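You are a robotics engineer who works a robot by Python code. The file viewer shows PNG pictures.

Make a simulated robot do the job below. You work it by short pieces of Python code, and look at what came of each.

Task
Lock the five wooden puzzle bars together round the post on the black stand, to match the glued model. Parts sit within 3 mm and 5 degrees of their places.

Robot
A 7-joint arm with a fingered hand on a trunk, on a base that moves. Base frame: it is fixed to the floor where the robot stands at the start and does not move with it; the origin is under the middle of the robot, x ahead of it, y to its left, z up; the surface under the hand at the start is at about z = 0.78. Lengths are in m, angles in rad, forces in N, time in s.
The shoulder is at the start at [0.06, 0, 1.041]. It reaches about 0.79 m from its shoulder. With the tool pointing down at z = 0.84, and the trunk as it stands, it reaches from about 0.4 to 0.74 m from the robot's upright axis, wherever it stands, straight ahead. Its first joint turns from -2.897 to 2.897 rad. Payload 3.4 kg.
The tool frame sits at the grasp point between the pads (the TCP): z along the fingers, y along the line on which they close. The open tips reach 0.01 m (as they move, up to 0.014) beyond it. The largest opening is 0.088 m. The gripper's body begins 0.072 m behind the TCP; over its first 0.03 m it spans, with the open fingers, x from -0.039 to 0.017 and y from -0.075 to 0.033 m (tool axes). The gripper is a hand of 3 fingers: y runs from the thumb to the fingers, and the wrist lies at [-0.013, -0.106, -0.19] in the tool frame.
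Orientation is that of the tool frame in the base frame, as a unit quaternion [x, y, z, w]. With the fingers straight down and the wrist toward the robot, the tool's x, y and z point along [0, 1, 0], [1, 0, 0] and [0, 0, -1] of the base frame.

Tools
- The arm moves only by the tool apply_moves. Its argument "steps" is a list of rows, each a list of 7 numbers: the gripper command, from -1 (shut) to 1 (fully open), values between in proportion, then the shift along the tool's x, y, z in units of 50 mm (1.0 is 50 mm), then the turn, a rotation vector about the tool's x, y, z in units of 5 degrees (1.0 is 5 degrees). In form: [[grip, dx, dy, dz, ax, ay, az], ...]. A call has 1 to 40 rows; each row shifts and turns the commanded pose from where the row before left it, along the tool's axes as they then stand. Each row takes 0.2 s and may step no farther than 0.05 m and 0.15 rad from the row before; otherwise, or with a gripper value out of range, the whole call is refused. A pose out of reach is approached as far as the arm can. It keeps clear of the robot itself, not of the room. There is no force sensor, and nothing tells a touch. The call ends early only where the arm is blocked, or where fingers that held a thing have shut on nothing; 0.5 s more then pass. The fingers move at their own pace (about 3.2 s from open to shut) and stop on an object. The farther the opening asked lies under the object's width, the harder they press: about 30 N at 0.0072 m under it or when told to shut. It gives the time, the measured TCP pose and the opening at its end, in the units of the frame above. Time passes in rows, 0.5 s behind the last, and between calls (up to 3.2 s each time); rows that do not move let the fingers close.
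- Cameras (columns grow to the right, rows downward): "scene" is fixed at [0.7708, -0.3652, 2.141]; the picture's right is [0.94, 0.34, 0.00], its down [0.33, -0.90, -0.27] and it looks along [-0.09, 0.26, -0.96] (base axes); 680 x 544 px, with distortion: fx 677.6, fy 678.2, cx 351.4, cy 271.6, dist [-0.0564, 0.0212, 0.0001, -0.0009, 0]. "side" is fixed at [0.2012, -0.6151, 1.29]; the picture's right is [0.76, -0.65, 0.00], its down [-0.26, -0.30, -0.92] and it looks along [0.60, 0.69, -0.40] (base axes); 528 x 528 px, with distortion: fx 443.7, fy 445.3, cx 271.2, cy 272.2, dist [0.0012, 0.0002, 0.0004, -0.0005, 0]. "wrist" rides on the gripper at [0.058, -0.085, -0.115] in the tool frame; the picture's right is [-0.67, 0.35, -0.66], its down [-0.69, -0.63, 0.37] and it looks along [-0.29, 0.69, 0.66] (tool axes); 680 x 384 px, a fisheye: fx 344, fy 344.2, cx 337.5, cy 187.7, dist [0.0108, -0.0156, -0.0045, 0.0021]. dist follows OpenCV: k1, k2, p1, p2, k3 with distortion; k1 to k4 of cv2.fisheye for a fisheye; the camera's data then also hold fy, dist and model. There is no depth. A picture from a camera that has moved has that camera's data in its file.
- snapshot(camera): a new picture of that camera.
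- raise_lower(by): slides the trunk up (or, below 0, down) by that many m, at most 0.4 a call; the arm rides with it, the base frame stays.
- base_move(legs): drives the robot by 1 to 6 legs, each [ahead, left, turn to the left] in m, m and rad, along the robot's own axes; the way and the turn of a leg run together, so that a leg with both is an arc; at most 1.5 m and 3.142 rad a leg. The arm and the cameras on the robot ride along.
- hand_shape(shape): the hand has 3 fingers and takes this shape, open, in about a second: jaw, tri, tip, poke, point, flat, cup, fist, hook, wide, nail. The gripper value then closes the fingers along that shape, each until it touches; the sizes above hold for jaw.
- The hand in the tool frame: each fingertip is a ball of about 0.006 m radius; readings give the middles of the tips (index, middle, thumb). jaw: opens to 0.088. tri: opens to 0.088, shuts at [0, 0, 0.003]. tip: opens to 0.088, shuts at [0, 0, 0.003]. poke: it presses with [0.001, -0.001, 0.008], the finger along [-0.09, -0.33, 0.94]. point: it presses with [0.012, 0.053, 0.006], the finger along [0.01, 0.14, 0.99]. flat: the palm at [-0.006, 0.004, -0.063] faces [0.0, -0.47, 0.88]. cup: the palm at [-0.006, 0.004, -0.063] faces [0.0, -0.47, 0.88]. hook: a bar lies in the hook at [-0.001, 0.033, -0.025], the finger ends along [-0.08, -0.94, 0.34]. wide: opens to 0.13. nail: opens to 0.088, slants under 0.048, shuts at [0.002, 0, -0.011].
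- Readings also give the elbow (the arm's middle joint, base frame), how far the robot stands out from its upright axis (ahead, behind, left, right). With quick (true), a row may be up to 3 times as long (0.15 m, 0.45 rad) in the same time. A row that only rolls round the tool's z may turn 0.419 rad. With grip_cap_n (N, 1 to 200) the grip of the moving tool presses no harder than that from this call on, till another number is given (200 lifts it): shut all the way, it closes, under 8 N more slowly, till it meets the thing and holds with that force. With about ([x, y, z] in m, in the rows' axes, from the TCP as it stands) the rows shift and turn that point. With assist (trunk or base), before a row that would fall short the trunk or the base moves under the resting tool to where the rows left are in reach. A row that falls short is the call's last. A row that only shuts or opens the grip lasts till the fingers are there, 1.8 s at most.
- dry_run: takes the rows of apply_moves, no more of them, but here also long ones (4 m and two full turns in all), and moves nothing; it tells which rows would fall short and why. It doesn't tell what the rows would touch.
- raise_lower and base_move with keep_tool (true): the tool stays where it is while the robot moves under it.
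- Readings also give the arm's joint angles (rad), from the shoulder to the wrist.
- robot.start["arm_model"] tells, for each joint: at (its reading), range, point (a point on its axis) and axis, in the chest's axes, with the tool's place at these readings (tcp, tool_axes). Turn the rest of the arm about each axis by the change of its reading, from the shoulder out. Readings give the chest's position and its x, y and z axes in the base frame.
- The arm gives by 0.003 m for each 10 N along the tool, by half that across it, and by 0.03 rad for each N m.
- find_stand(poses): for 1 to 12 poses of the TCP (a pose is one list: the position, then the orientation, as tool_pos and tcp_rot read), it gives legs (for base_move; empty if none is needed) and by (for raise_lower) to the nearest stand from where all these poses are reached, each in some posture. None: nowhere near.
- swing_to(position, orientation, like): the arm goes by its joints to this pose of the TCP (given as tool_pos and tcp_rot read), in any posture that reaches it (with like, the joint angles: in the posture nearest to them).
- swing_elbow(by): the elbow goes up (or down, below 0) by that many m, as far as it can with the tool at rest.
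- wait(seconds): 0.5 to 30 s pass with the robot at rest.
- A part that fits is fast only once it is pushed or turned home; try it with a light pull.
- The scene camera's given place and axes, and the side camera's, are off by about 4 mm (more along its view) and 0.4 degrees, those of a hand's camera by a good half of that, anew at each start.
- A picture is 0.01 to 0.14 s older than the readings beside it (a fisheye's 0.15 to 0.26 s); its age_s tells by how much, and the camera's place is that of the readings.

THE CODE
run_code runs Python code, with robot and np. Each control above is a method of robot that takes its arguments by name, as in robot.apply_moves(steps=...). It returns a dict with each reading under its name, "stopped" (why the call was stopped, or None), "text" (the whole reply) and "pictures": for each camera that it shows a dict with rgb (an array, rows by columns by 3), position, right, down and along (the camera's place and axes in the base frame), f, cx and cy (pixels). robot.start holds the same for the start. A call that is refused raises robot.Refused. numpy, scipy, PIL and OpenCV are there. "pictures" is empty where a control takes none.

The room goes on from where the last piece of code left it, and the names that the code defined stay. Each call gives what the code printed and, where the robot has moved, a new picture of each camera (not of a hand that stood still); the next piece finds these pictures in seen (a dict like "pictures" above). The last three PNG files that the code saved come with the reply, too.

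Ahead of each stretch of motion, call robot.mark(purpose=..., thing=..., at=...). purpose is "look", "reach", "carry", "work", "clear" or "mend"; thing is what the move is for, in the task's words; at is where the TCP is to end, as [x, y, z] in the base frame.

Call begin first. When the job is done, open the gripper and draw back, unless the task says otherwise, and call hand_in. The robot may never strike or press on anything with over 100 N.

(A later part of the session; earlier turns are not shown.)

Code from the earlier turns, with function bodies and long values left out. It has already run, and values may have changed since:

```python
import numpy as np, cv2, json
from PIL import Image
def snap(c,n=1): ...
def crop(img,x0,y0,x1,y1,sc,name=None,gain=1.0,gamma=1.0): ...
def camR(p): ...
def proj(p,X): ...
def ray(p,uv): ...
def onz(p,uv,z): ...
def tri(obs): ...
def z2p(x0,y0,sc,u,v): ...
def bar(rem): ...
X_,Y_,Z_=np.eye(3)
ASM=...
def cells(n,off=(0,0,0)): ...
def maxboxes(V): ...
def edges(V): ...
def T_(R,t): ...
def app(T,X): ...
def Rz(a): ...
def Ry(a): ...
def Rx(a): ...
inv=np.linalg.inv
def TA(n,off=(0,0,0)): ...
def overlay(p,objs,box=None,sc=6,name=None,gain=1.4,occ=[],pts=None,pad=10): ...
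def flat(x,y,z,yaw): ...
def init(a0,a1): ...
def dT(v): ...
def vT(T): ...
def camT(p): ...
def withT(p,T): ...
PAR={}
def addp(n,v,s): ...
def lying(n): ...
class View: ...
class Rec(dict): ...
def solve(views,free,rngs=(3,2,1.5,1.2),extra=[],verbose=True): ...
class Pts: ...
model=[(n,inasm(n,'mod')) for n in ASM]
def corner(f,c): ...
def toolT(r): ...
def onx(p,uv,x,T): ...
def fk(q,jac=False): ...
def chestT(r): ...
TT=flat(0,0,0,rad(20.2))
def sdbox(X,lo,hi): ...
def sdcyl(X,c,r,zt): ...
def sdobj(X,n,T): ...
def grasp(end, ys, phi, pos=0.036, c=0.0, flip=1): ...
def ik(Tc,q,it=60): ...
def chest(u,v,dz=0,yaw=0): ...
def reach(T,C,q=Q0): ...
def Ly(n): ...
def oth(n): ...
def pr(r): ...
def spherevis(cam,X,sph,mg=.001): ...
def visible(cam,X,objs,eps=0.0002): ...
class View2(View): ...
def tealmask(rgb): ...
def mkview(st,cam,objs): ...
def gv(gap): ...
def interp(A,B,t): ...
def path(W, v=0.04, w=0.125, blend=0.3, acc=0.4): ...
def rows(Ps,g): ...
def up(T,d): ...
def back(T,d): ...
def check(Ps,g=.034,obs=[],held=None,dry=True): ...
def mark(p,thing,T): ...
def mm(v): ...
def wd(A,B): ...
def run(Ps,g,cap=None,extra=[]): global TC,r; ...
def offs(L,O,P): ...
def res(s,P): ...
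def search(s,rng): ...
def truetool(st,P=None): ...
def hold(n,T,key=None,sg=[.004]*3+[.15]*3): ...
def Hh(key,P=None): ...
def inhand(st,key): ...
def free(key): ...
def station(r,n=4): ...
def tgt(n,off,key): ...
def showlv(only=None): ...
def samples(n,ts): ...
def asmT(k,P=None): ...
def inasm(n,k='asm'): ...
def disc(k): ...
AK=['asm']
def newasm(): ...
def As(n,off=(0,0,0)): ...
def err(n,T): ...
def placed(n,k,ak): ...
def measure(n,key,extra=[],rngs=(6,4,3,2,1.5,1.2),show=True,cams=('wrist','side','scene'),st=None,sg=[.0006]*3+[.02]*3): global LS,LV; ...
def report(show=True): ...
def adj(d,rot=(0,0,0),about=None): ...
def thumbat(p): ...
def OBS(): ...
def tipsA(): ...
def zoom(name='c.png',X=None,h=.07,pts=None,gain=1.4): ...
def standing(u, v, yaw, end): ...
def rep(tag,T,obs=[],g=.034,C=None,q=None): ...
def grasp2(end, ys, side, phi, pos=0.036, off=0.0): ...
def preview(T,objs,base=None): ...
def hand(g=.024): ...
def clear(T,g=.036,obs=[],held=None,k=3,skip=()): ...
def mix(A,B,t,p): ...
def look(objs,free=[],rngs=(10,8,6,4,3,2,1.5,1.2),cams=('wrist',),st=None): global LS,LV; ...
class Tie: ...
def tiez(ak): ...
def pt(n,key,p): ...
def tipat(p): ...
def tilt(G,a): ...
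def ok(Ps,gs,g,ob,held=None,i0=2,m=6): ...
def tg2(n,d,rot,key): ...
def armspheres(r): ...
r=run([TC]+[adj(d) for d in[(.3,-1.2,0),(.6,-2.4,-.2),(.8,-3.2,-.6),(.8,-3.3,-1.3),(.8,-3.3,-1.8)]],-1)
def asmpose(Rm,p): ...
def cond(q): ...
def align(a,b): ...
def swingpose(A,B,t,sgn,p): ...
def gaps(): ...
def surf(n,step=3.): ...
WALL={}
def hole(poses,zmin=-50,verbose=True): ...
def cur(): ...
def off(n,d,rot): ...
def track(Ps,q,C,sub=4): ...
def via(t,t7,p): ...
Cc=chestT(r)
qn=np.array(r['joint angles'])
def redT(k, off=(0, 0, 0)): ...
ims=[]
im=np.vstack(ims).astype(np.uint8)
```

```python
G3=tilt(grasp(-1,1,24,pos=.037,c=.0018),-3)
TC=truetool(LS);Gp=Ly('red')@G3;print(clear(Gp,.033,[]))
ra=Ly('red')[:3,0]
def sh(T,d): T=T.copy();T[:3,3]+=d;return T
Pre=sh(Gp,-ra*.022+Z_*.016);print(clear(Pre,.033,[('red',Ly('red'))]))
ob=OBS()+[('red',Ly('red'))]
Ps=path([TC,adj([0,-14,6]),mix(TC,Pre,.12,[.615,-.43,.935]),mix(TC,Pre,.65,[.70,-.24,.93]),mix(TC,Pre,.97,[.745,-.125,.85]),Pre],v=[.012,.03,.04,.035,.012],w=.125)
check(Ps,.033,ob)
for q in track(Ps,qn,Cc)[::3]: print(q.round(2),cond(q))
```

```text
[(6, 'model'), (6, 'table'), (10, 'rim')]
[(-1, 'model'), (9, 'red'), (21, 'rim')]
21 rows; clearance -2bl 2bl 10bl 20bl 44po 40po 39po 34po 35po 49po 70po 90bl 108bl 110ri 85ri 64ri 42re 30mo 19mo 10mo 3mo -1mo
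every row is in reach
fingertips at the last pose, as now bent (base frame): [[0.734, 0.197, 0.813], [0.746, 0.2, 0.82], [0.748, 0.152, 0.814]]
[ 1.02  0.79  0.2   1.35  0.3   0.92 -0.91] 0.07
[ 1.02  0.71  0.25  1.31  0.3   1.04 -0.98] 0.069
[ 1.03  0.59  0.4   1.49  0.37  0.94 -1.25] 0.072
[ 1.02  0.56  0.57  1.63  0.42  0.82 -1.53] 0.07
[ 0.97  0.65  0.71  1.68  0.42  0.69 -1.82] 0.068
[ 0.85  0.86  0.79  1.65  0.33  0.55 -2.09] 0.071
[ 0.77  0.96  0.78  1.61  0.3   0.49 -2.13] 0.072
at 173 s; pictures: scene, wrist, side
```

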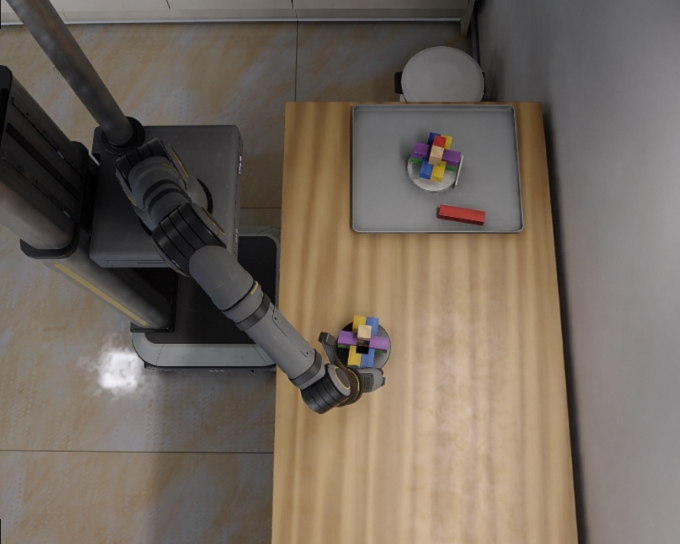

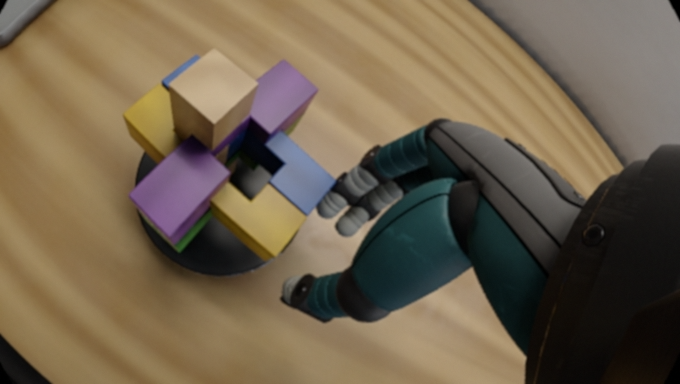

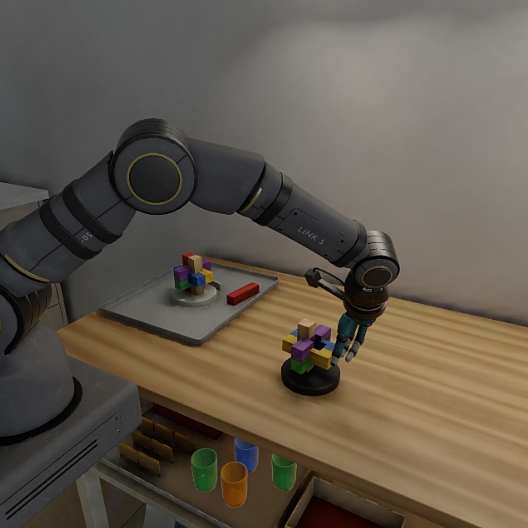

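```python
rb=Ly('red')[:3,1]
def cm(T,g=.033): return dict((n,c) for c,n in clear(T,g,[('red',Ly('red'))],k=9))
for ph in(5,12,18,24):
  for pos in(.037,.033):
    for tl in(0,-5,-10):
        G=tilt(grasp(-1,1,ph,pos=pos,c=.0018),tl);T=Ly('red')@G;c0=cm(T)
        print(ph,pos,tl,'at grasp',c0['model'],c0['rim'],c0['table'],c0['card'],'| up',[cm(sh(T,Z_*z+ra*z*.4))['model'] for z in(.01,.02,.03,.045)],[cm(sh(T,Z_*z+ra*z*.4))['card'] for z in(.01,.02)],'| straight',[cm(sh(T,Z_*z))['model'] for z in(.01,.02,.03,.045)])
```

```text
5 0.037 0 at grasp 6 11 7 15 | up [6, 9, 12, 21] [18, 21] | straight [4, 4, 4, 8]
5 0.037 -5 at grasp 8 9 6 18 | up [9, 11, 14, 22] [20, 24] | straight [7, 7, 7, 10]
5 0.037 -10 at grasp 10 7 4 20 | up [11, 13, 16, 24] [22, 27] | straight [10, 10, 10, 12]
5 0.033 0 at grasp 8 10 7 14 | up [9, 12, 16, 24] [17, 21] | straight [6, 6, 6, 10]
5 0.033 -5 at grasp 9 9 6 17 | up [11, 14, 17, 26] [19, 24] | straight [9, 9, 9, 12]
5 0.033 -10 at grasp 11 6 4 19 | up [13, 16, 19, 27] [22, 26] | straight [11, 11, 11, 14]
12 0.037 0 at grasp 6 11 6 16 | up [4, 7, 10, 17] [18, 22] | straight [3, 3, 3, 7]
12 0.037 -5 at grasp 7 9 6 19 | up [7, 9, 11, 19] [20, 24] | straight [6, 6, 6, 9]
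12 0.037 -10 at grasp 9 6 4 21 | up [10, 11, 13, 21] [22, 27] | straight [9, 9, 9, 11]
12 0.033 0 at grasp 6 10 6 15 | up [7, 10, 13, 20] [18, 22] | straight [4, 4, 4, 8]
12 0.033 -5 at grasp 8 9 6 18 | up [9, 11, 14, 22] [20, 24] | straight [7, 7, 7, 10]
12 0.033 -10 at grasp 10 6 4 20 | up [11, 13, 16, 24] [22, 27] | straight [10, 10, 10, 12]
18 0.037 0 at grasp 7 11 5 17 | up [3, 5, 7, 14] [19, 22] | straight [3, 3, 3, 6]
18 0.037 -5 at grasp 8 9 6 20 | up [6, 7, 9, 16] [21, 25] | straight [6, 6, 6, 8]
18 0.037 -10 at grasp 10 6 4 22 | up [9, 10, 11, 19] [23, 28] | straight [9, 9, 9, 11]
18 0.033 0 at grasp 6 10 5 16 | up [5, 7, 10, 17] [18, 22] | straight [3, 3, 3, 7]
18 0.033 -5 at grasp 8 9 6 18 | up [7, 9, 12, 19] [20, 25] | straight [6, 6, 6, 9]
18 0.033 -10 at grasp 10 6 4 21 | up [10, 11, 13, 21] [22, 27] | straight [9, 9, 9, 11]
24 0.037 0 at grasp 5 11 5 19 | up [4, 4, 6, 11] [19, 23] | straight [4, 3, 3, 5]
24 0.037 -5 at grasp 6 9 5 21 | up [6, 6, 7, 13] [21, 25] | straight [6, 6, 6, 8]
24 0.037 -10 at grasp 7 6 4 23 | up [9, 9, 10, 16] [24, 28] | straight [7, 7, 9, 10]
24 0.033 0 at grasp 8 10 5 17 | up [4, 6, 8, 14] [18, 22] | straight [4, 3, 3, 5]
24 0.033 -5 at grasp 9 8 5 19 | up [6, 7, 10, 16] [20, 25] | straight [6, 6, 6, 8]
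24 0.033 -10 at grasp 10 5 4 21 | up [9, 10, 12, 18] [23, 28] | straight [9, 9, 9, 11]
at 173 s; pictures: none, as the robot has not moved
```

```python
G3=tilt(grasp(-1,1,21,pos=.0345,c=.0018),-4);Gp=Ly('red')@G3
Pre=sh(Ly('red')@tilt(grasp(-1,1,21,pos=.0345,c=.0018),-8),Z_*.028+ra*.011-rb*.003);print(cm(Gp),cm(Pre))
Ps=path([TC,adj([0,-14,6]),mix(TC,Pre,.12,[.615,-.43,.935]),mix(TC,Pre,.65,[.72,-.25,.93]),mix(TC,Pre,.98,[.785,-.135,.855]),Pre],v=[.012,.03,.04,.035,.012],w=.125)
check(Ps,.033,ob,dry=False)
if ok(Ps,gv(.034),.033,ob,i0=2,m=8):
    mark('reach','red bar',Gp);run(Ps,gv(.034))
    look([('red',lying('red'))]+model)
```

```text
{'red': 4, 'table': 6, 'model': 8, 'rim': 9, 'card': 19, 'post': 156, 'stand': 161, 'wall': 220} {'model': 13, 'red': 13, 'rim': 23, 'table': 32, 'card': 34, 'post': 157, 'stand': 165, 'wall': 211}
21 rows; clearance -2bl 2bl 10bl 19bl 44bl 41po 40po 34po 37po 50po 71po 91bl 109bl 120ta 97ri 76re 50re 35re 27re 20re 15re 13mo
every row is in reach min clearance 10
stopped None | t 177.4 | tool_pos [0.7774, 0.1781, 0.8296] | tcp_rot [-0.103, 0.975, 0.086, 0.176] | finger_gap 0.0324 | fingertips [[0.0051, 0.0226, 0.0039], [-0.0091, 0.0223, 0.0035], [0.0002, -0.0243, 0.0035]] | joint angles [0.675, 1.11, 0.75, 1.297, 0.276, 0.712, -2.098] | robot x, y, heading [0.207, -0.0543, 0.355] | chest position [0.2046, -0.0495, 1.0396] | 
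read-cmd [ 0.25 -1.13  0.93  0.13 -0.14  0.11] cam-cmd None fk-cmd [ 0.78 -0.81  0.41  0.1  -0.19  0.17]
res [('wrist', 550, 0.3)]
noise [-0.32 -1.8  -1.89  0.08 -0.03  0.05] true-cmd [ 1.21 -2.04  2.09 -0.03 -0.27 -0.05] true-read [ 0.95 -0.91  1.16 -0.16 -0.13 -0.16] []
at 177 s; pictures: scene, wrist, side, a.png
```

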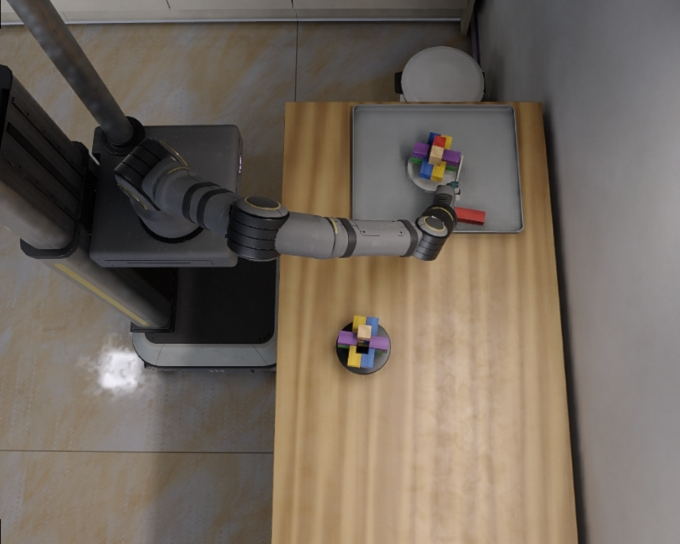

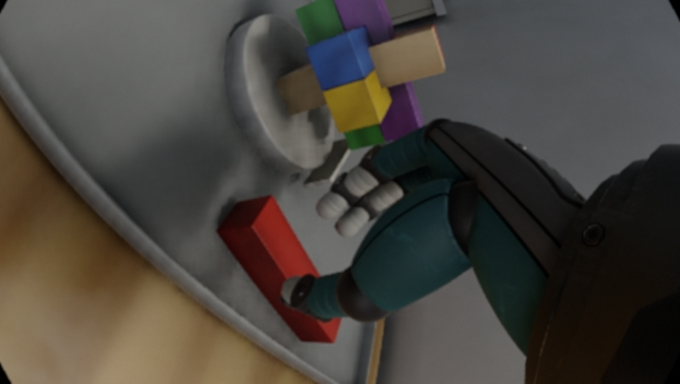

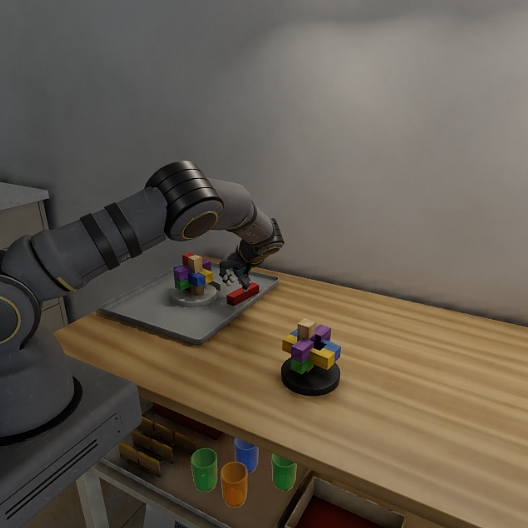

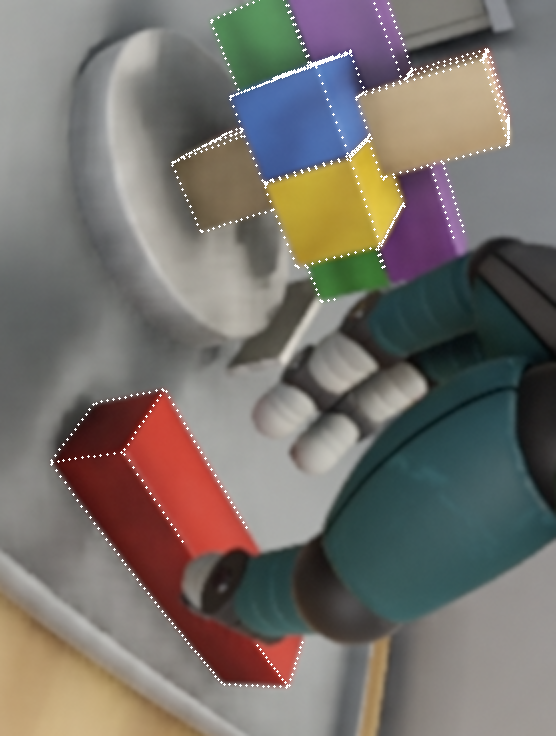

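```python
TC=truetool(LS);Gq=sh(Gp,-rb*.0005)
Ps=path([TC,sh(Ly('red')@tilt(grasp(-1,1,21,pos=.0345,c=.0018),-6.5),Z_*.015+ra*.006-rb*.0005),Gq],v=[.008,.007]);check(Ps,.033,ob,dry=False);print([cm(T)['model'] for T in Ps])
mark('reach','red bar',Gq);run(Ps,gv(.034),cap=15,extra=[[-1,0,0,0,0,0,0]])
st=station(r,5);hk=hold('red',inv(G3))
look([('red',inhand(st,hk))]+model,free=[hk],st=st,cams=('wrist','side','scene'))
print('bar moved',wd(truetool(LS)@Hh(hk),Ly('red')));print((app(inv(Hh(hk)),r['fingertips'])*1000).round(1))
```

```text
7 rows; clearance 15mo 13re 9re 5re 4re 4re 4re 4re
[15, 14, 12, 9, 7, 7, 8, 9]
stopped None | t 180.6 | tool_pos [0.7647, 0.182, 0.7987] | tcp_rot [-0.097, 0.977, 0.053, 0.181] | finger_gap 0.0148 | fingertips [[0.0058, 0.0125, 0.0038], [-0.0095, 0.0144, 0.0026], [-0.0017, -0.017, 0.0031]] | joint angles [0.654, 1.105, 0.719, 1.389, 0.258, 0.583, -2.091] | robot x, y, heading [0.207, -0.0544, 0.355] | chest position [0.2046, -0.0496, 1.0396] | 
read-cmd [-1.13  2.1  -1.99  0.26 -0.31  0.15] cam-cmd None fk-cmd [-1.12  1.57 -1.87  0.22 -0.2   0.07]
res [('wrist', 488, 0.3), ('side', 286, 0.18), ('scene', 338, 0.16)]
noise [-0.17  0.73 -0.09  0.09 -0.03  0.17] true-cmd [-0.41  2.06 -1.08  0.29 -0.26 -0.19] true-read [ 0.72 -0.04  0.91  0.03  0.06 -0.34] [('h129', array([ 0.37, -0.17,  0.74, -0.58,  0.29,  1.14]))]
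bar moved [ 0.12  1.36 -0.14 -0.33 -0.08  0.94]
[[-41.4  13.5  -1.6]
 [-27.6  15.    5.2]
 [-34.6 -16.1  -0.4]]
at 181 s; pictures: scene, wrist, side, a.png, b.png
```

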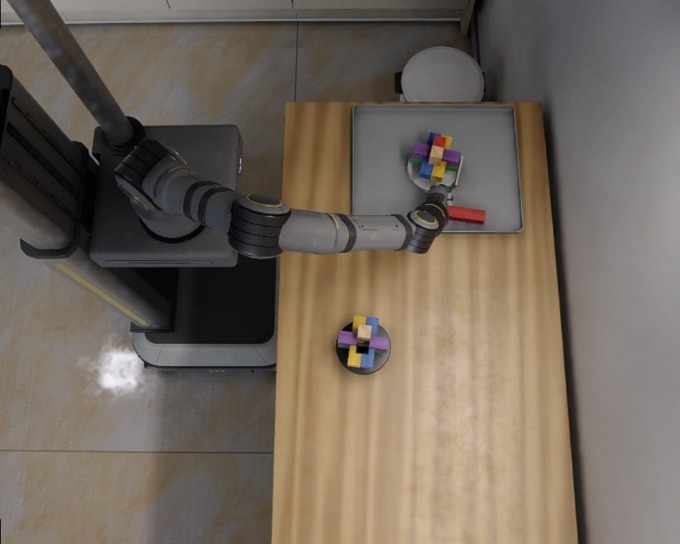

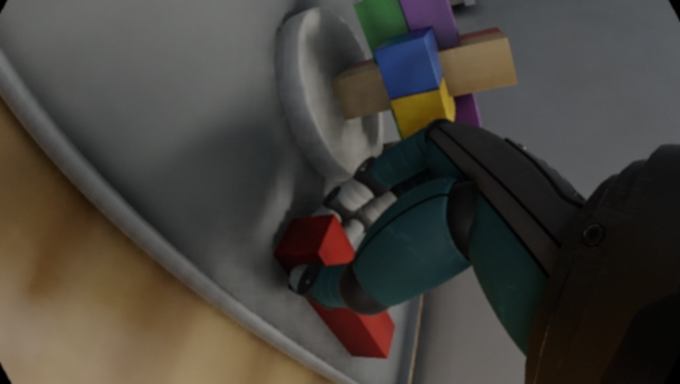

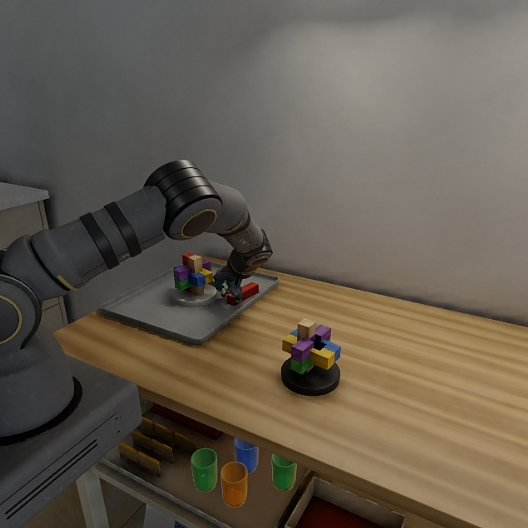

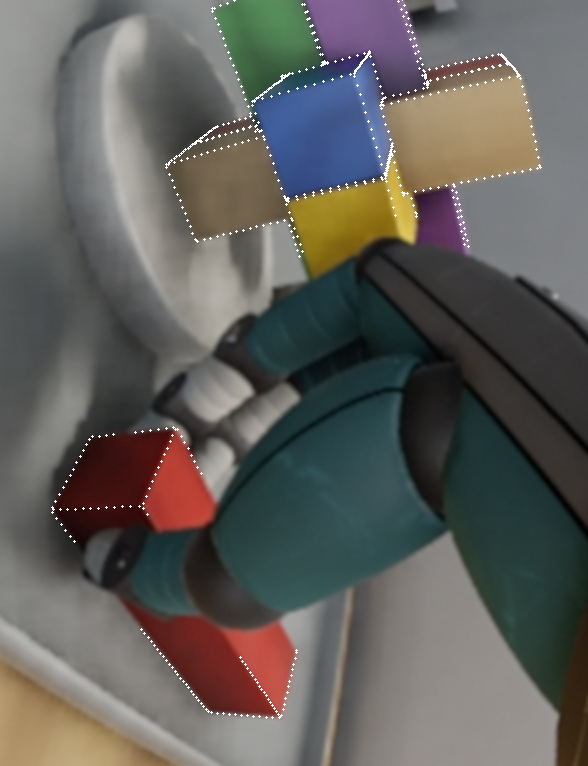

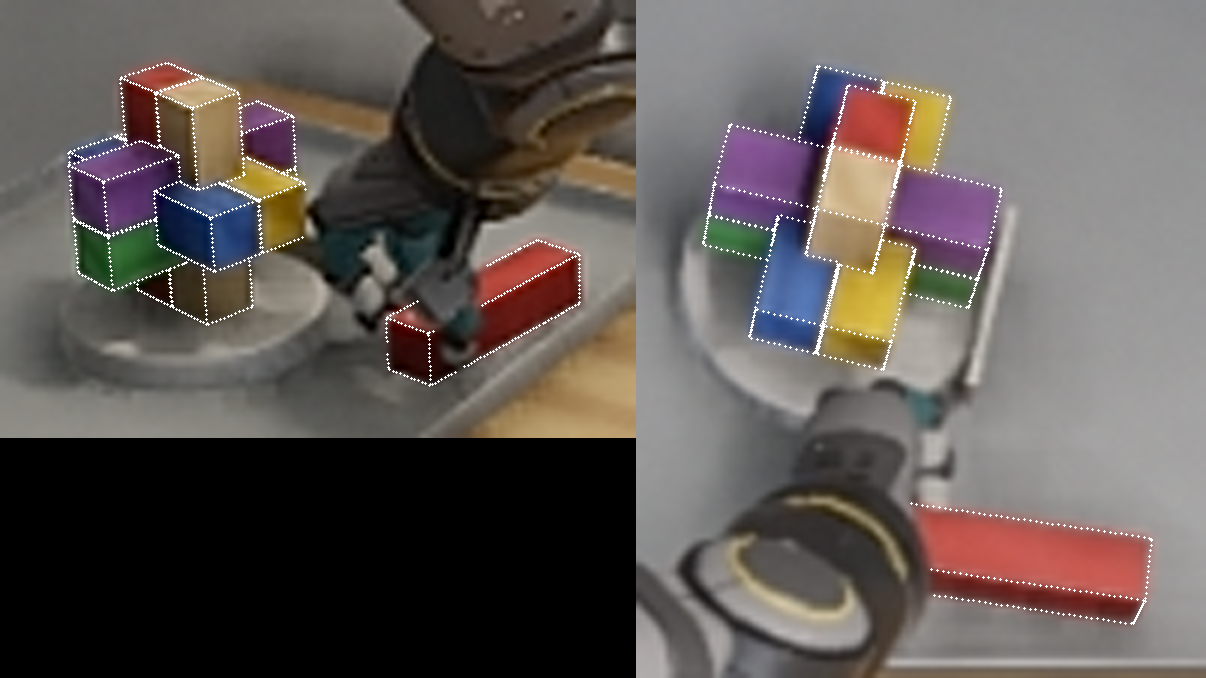

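```python
ASM['red']=(redT(0)[:3,:3].round(9),[0,-1,0])
TC=truetool(LS);Cc=chestT(r);qn=np.array(r['joint angles'])
H=tg2('red',[-1,-7,81],[0,0,-2],hk)
Ps=path([TC,sh(TC,Z_*.04-rb*.010+ra*.003),mix(TC,H,.2,[.77,-.20,.92]),mix(TC,H,.8,[.67,-.37,1.0]),tg2('red',[0,-13,100],[0,0,-2],hk),H],v=[.012,.03,.035,.025,.009],w=.11)
check(Ps,.024,OBS(),('red',Hh(hk)),dry=False)
for q in track(Ps,qn,Cc)[::4]: print(q.round(2),cond(q))
if ok(Ps,-1,.024,OBS(),('red',Hh(hk)),i0=3,m=6):
    mark('carry','red bar',tg2('red',[-1,0,0],[0,0,-2],hk));run(Ps,-1,cap=15)
    hk=measure('red',hk);print(tipsA());hole(cur())
```

```text
27 rows; clearance 0ta 4ta 7mo 10mo 16mo 39mo 55ri 77ri 91ta 97ta 100ta 102ta 103ta 105ta 107po 99po 89pu 74pu 62pu 51pu 45pu 41po 22po 10po 12po 10po 8po 7po
[ 0.66  1.09  0.72  1.39  0.26  0.59 -2.08] 0.069
[ 0.72  1.    0.73  1.37  0.3   0.73 -2.  ] 0.068
[ 0.87  0.98  0.71  1.19  0.43  1.05 -1.75] 0.061
[ 1.01  0.99  0.68  1.13  0.56  1.21 -1.48] 0.059
[ 1.14  1.    0.64  1.1   0.68  1.32 -1.18] 0.059
[ 1.28  0.99  0.58  1.12  0.78  1.38 -0.88] 0.061
[ 1.43  0.95  0.53  1.3   0.86  1.36 -0.75] 0.072
every row is in reach min clearance 7
stopped None | t 186.8 | tool_pos [0.7104, -0.1695, 0.9654] | tcp_rot [0.542, 0.625, 0.369, -0.423] | finger_gap 0.0147 | fingertips [[0.0058, 0.0125, 0.0038], [-0.0095, 0.0144, 0.0026], [-0.0017, -0.017, 0.0031]] | joint angles [1.421, 0.965, 0.522, 1.302, 0.85, 1.347, -0.768] | robot x, y, heading [0.207, -0.0544, 0.355] | chest position [0.2043, -0.0504, 1.0396] | 
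read-cmd [ 2.61 -2.01  2.03 -0.4   0.14  0.37] cam-cmd None fk-cmd [ 1.39 -1.95  0.85 -0.4   0.09  0.36]
res [('wrist', 288, 0.17), ('side', 264, 0.17), ('scene', 232, 0.21)]
stand moved [ 0.09 -0.14 -0.    0.1   0.   -0.  ] [ 0.703  -0.146   0.845   0.2455] view noise [ 0.41 -0.14  1.13 -0.01  0.06 -0.03]
green vs place [-0.96  0.04  0.08 -1.51 -0.94 -2.24]
blue vs place [-0.65  0.49 -0.91  1.08 -2.59 -1.72]
yellow vs place [-0.93  0.41 -1.3   1.71  0.83 -1.46]
purple vs place [-0.37  0.41 -1.32  0.44  0.02 -2.52]
HELD red vs place [-0.21 -8.22 82.5  -2.1   0.5  -1.87] slip [ 0.33 -0.12  1.01  0.09 -1.74 -0.3 ]
true-cmd [ 1.21  0.18  1.84 -0.4   0.11  0.32] true-read [-1.41  2.2  -0.19 -0.   -0.03 -0.05]
[[ 13.7 -17.8 124.2]
 [ 14.9 -24.7 110.4]
 [-16.  -18.1 117.4]]
gap each side -0.13 red at [-1.6   0.35] [-0.03  0.62 -1.75] ['blue-Y', 'green+Y', 'green-X', 'post+Y', 'purple-X']
at 187 s; pictures: scene, wrist, side, a.png, b.png
```

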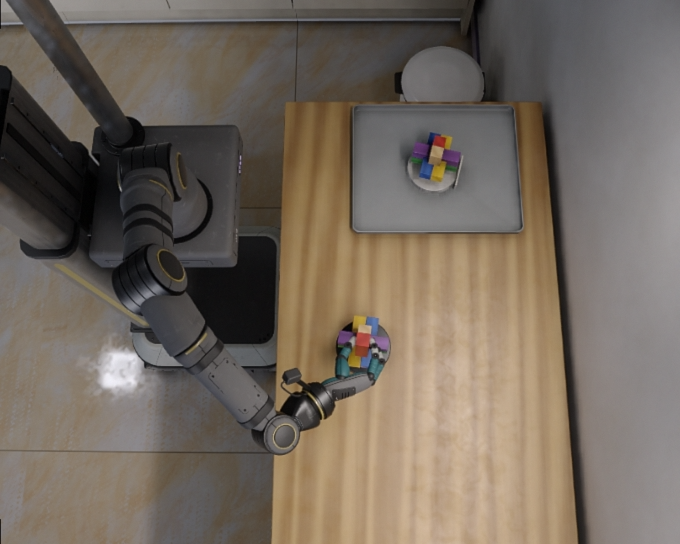

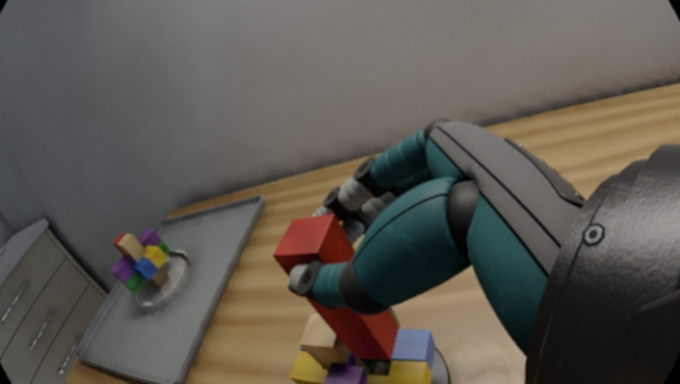

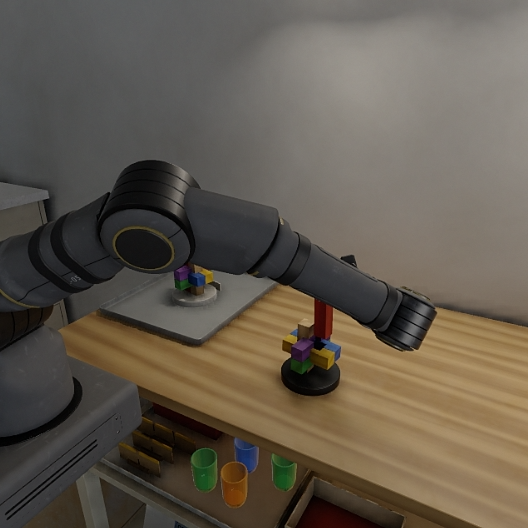

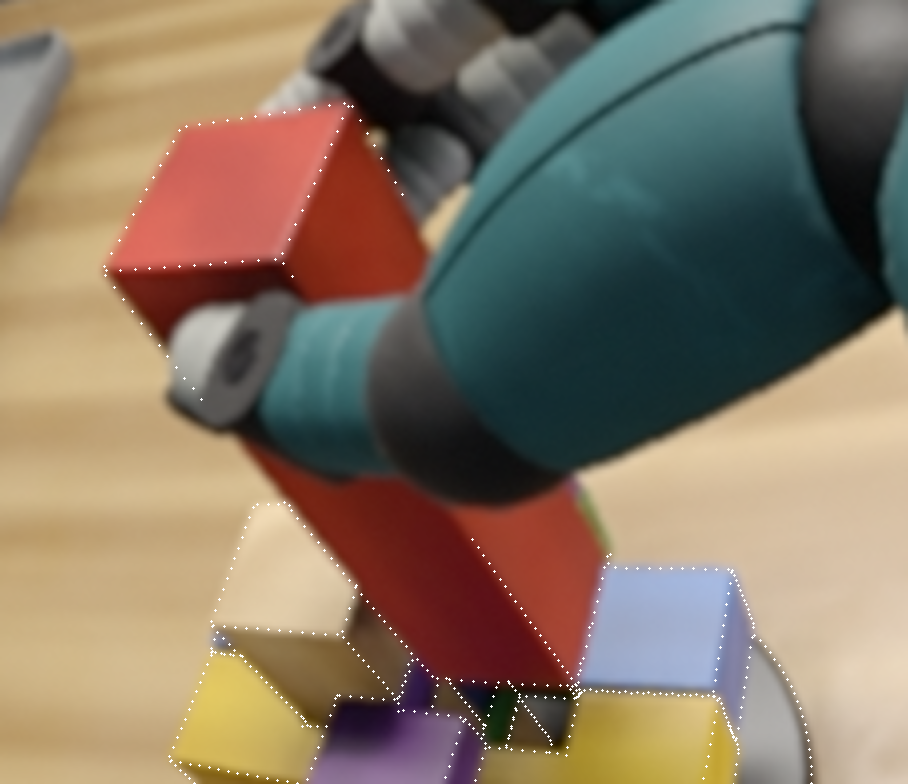

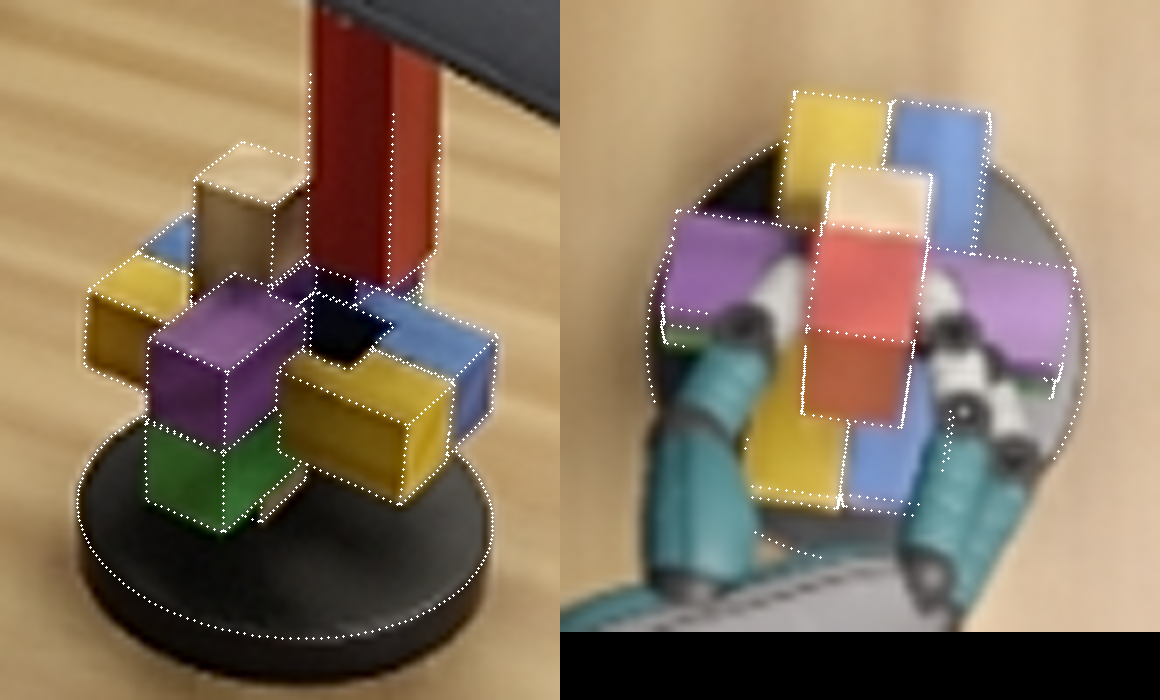

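```python
def rgaps():
    R_=inv(asmT(AK[-1]))@truetool(LS)@Hh(hk);M_=TA('red')@inv(R_);o={}
    for n,T in cur().items():
        for ax,s,L in WALL[n]:
            p=app(M_@T,L)*1000-[0,-12,0];z=app(T,L)[:,2]*1000
            m=z>z.max()-3.5 if n!='post' else z>20
            o[n[:2]+'-+'[s>0]+'XY'[ax]]=float(round((s*p[m,ax]).min()-11.7,2))
    print('foot',(app(R_,[.0477,0,0])*1000+[0,12,0]).round(2),o)
TC=truetool(LS);G=tg2('red',[-1.0,-1.5,74],[0,0,-1.7],hk)
run(path([TC,G],v=.004),-1,cap=15);hk=measure('red',hk);rgaps()
```

```text
stopped None | t 188.1 | tool_pos [0.7081, -0.1627, 0.9568] | tcp_rot [0.534, 0.618, 0.38, -0.434] | finger_gap 0.0147 | fingertips [[0.0058, 0.0125, 0.0038], [-0.0095, 0.0144, 0.0026], [-0.0017, -0.017, 0.0031]] | joint angles [1.428, 0.986, 0.527, 1.328, 0.866, 1.342, -0.785] | robot x, y, heading [0.207, -0.0544, 0.355] | chest position [0.2043, -0.0504, 1.0396] | 
read-cmd [ 1.5  -0.31  0.18  0.    0.14 -0.05] cam-cmd None fk-cmd [ 0.07 -1.13 -0.87 -0.01  0.23 -0.22]
res [('wrist', 310, 0.16), ('side', 259, 0.22), ('scene', 245, 0.24)]
stand moved [-0.08  0.12 -0.01 -0.12  0.01  0.01] [ 0.7029 -0.1459  0.845   0.2434] view noise [ 0.92  0.04 -0.85 -0.02 -0.1  -0.14]
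green vs place [-1.07  0.13 -0.18 -1.52 -0.39 -1.94]
blue vs place [-0.56  0.61 -0.95  1.42 -2.88 -1.57]
yellow vs place [-0.89  0.4  -1.26  1.78  1.01 -1.4 ]
purple vs place [-0.4   0.2  -1.18  0.7   0.15 -2.41]
HELD red vs place [ 0.1  -1.02 75.54 -0.13  0.24 -1.41] slip [ 0.21  0.18 -0.19 -0.26 -0.05 -0.06]
true-cmd [ 0.83  0.7   1.74 -0.12  0.16 -0.09] true-read [-0.67  1.    1.56 -0.12  0.02 -0.04]
foot [-0.1  -1.12 27.84] {'po+Y': 1.39, 'gr-X': 1.83, 'gr+X': -0.64, 'gr+Y': 1.74, 'bl+X': -0.78, 'bl-Y': -1.28, 'bl+Y': 2.36, 'ye-X': 1.43, 'ye-Y': -0.4, 'pu-X': 1.18, 'pu+X': -0.19, 'pu+Y': 1.58}
at 188 s; pictures: scene, wrist, side, a.png, b.png
```

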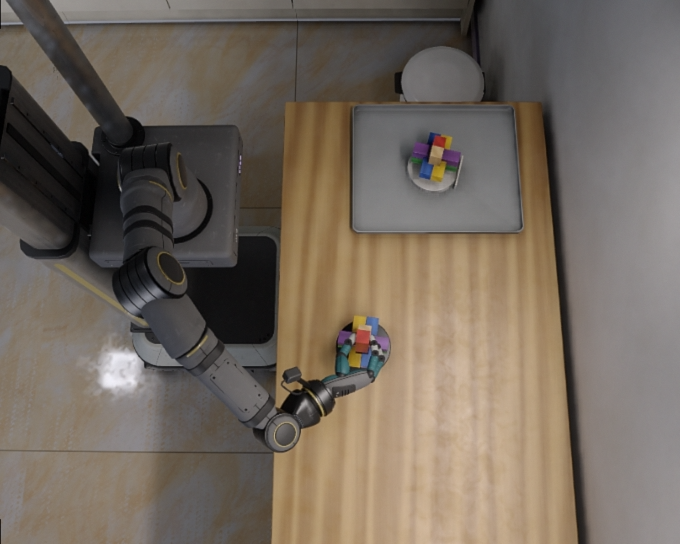

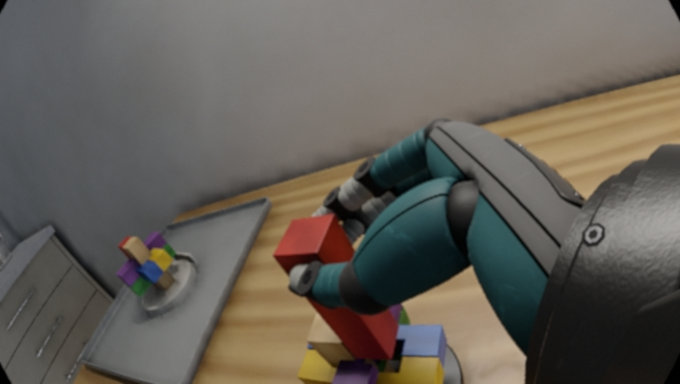

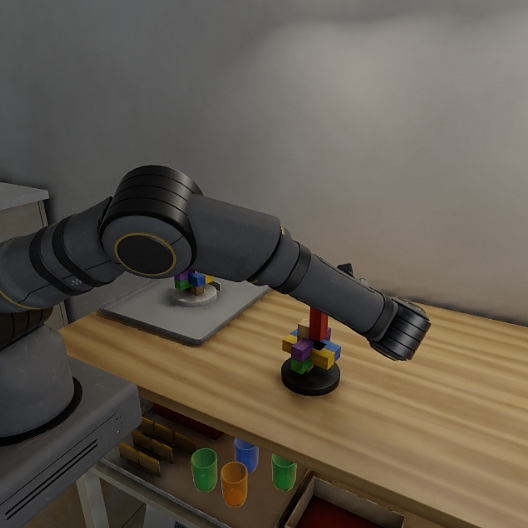

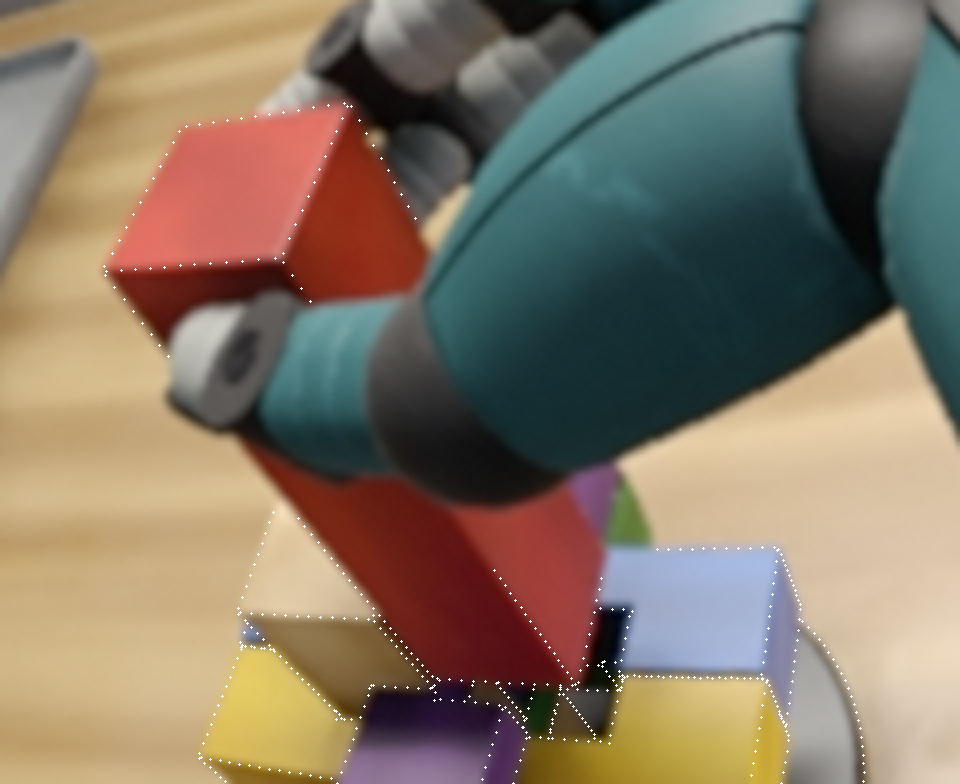

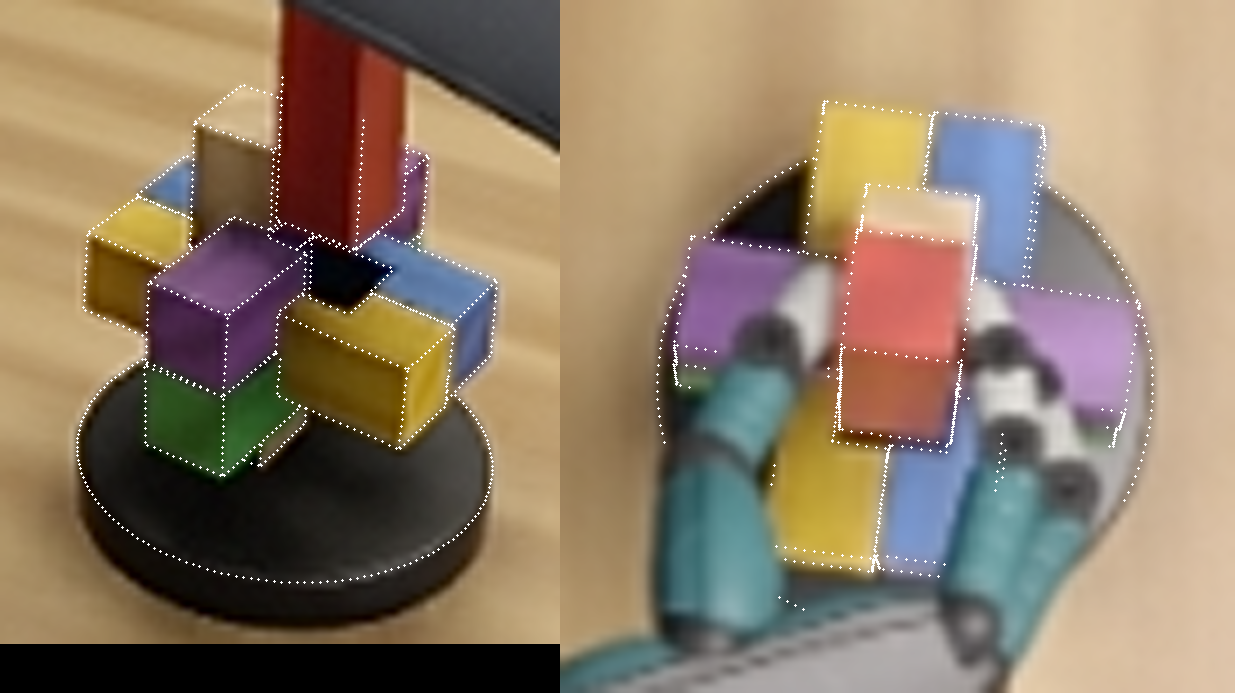

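```python
TC=truetool(LS);G=tg2('red',[-1.05,-.3,72.2],[0,0,-1.1],hk)
run(path([TC,G],v=.003),-1,cap=15);hk=measure('red',hk);rgaps()
```

```text
stopped None | t 188.8 | tool_pos [0.7058, -0.1621, 0.9528] | tcp_rot [0.53, 0.621, 0.381, -0.434] | finger_gap 0.0148 | fingertips [[0.0061, 0.0126, 0.0039], [-0.0095, 0.0144, 0.0026], [-0.0006, -0.0173, 0.0032]] | joint angles [1.428, 0.998, 0.529, 1.325, 0.862, 1.349, -0.798] | robot x, y, heading [0.207, -0.0544, 0.355] | chest position [0.2052, -0.0518, 1.0407] | 
read-cmd [-0.23 -0.71 -2.22  0.08 -0.21  0.15] cam-cmd None fk-cmd [ 0.07 -2.27 -1.31  0.17 -0.18  0.19]
res [('wrist', 295, 0.18), ('side', 251, 0.2), ('scene', 236, 0.24)]
stand moved [ 0.01 -0.21 -0.01  0.36 -0.01 -0.02] [ 0.7029 -0.1461  0.845   0.2497] view noise [ 1.01 -0.08  1.39 -0.01  0.13  0.06]
green vs place [-0.78  0.23 -0.23 -1.71 -0.4  -2.1 ]
blue vs place [-0.27  0.76 -1.09  1.55 -3.15 -1.51]
yellow vs place [-0.73  0.48 -1.25  1.68  1.2  -1.57]
purple vs place [-0.33  0.16 -1.12  0.73  0.38 -2.68]
HELD red vs place [-1.07  0.87 73.   -0.26 -0.31 -1.31] slip [-0.33  0.08  0.27 -0.05 -0.45  0.27]
true-cmd [-0.42  1.07  0.46  0.19 -0.03  0.11] true-read [-0.19  1.78  2.68  0.11  0.18 -0.04]
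foot [-0.82  0.65 25.3 ] {'po+Y': -0.4, 'gr-X': 1.04, 'gr+X': 0.01, 'gr+Y': 0.11, 'bl+X': 0.06, 'bl-Y': 0.32, 'bl+Y': 0.73, 'ye-X': 0.61, 'ye-Y': 1.21, 'pu-X': 0.3, 'pu+X': 0.57, 'pu+Y': -0.31}
at 189 s; pictures: scene, wrist, side, a.png, b.png
```

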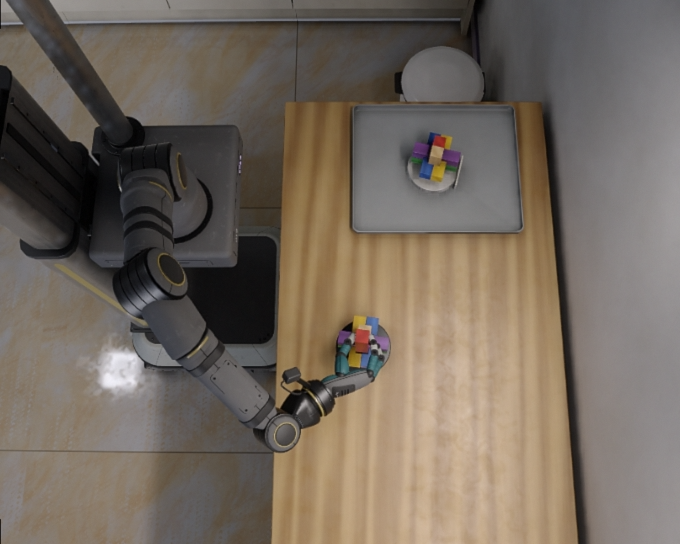

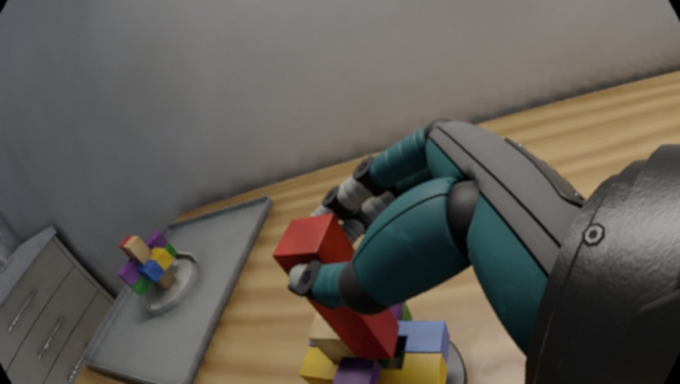

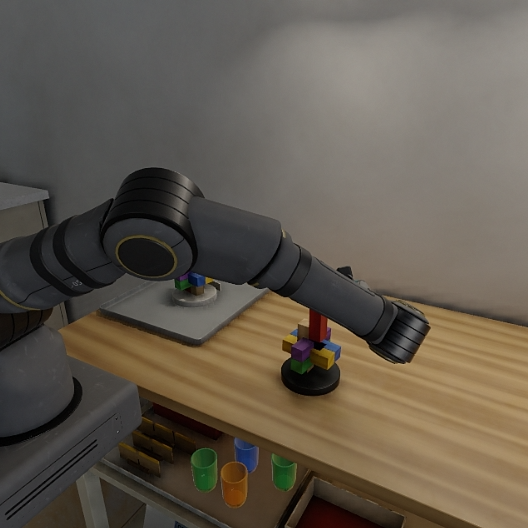

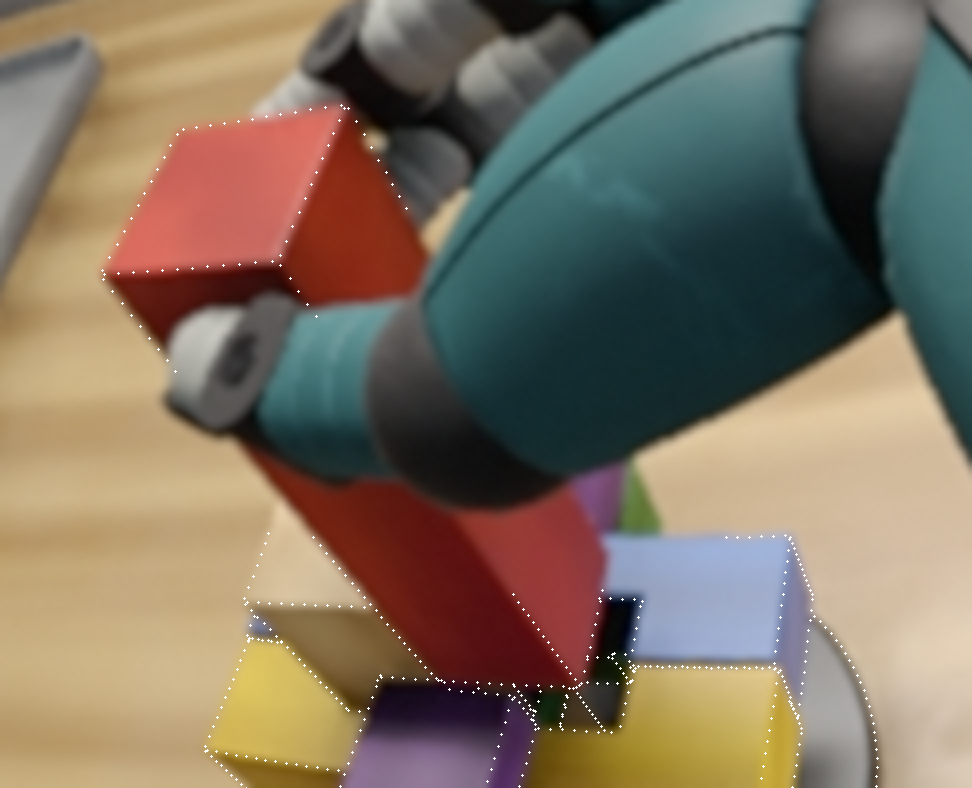

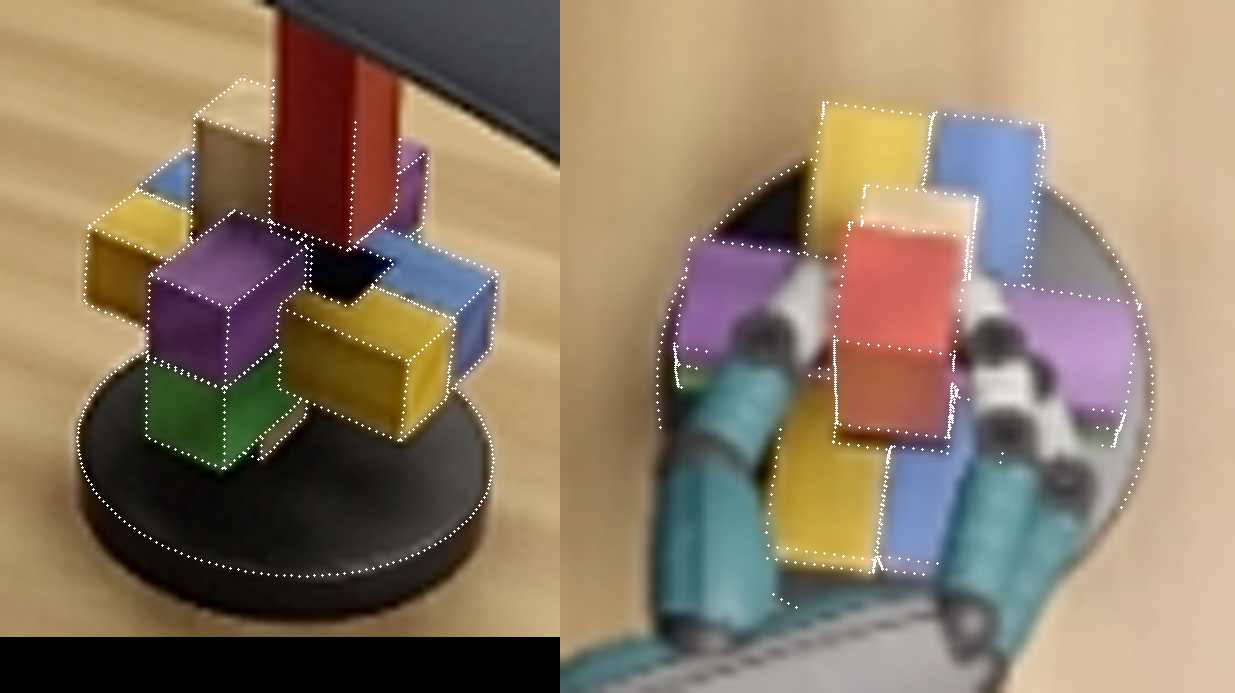

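```python
TC=truetool(LS)
run(path([TC,adj([0,-.8,-1.2]),adj([0,-.8,-6])],v=.0025),-1,cap=15);hk=measure('red',hk);rgaps()
```

```text
stopped None | t 190.1 | tool_pos [0.7049, -0.1635, 0.9473] | tcp_rot [0.53, 0.621, 0.381, -0.434] | finger_gap 0.0148 | fingertips [[0.0061, 0.0126, 0.0039], [-0.0095, 0.0144, 0.0026], [-0.0006, -0.0173, 0.0032]] | joint angles [1.424, 1.016, 0.524, 1.314, 0.859, 1.349, -0.806] | robot x, y, heading [0.207, -0.0543, 0.355] | chest position [0.2052, -0.0517, 1.0407] | 
read-cmd [-0.91 -2.4  -2.18 -0.11 -0.18  0.04] cam-cmd None fk-cmd [ 0.66 -3.48 -2.03  0.02 -0.18  0.11]
res [('wrist', 293, 0.2), ('side', 234, 0.18), ('scene', 247, 0.22)]
stand moved [-0.15  0.11 -0.   -0.43 -0.02 -0.02] [ 0.7028 -0.146   0.845   0.2422] view noise [-0.06  0.63  0.16  0.01  0.07 -0.  ]
green vs place [-0.46  0.01 -0.26 -2.02 -0.63 -2.17]
blue vs place [-0.33  0.55 -1.2   1.52 -3.05 -1.45]
yellow vs place [-0.75  0.26 -1.28  1.75  1.35 -1.29]
purple vs place [-0.31  0.17 -1.21  1.07  0.55 -2.  ]
HELD red vs place [-0.98  0.26 66.21  0.32 -0.99 -0.93] slip [-0.64  0.16 -0.5   0.12  0.6   0.56]
true-cmd [-0.3  -0.22 -1.42  0.   -0.12  0.06] true-read [0.61 2.18 0.76 0.11 0.06 0.02]
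foot [-0.15  0.52 18.52] {'po+Y': -0.08, 'gr-X': 1.56, 'gr+X': -0.71, 'gr+Y': -0.46, 'bl+X': -0.76, 'bl-Y': 0.59, 'bl+Y': 0.46, 'ye-X': 1.25, 'ye-Y': 1.4, 'pu-X': 0.77, 'pu+X': 0.12, 'pu+Y': -0.17}
at 190 s; pictures: scene, wrist, side, a.png, b.png
```

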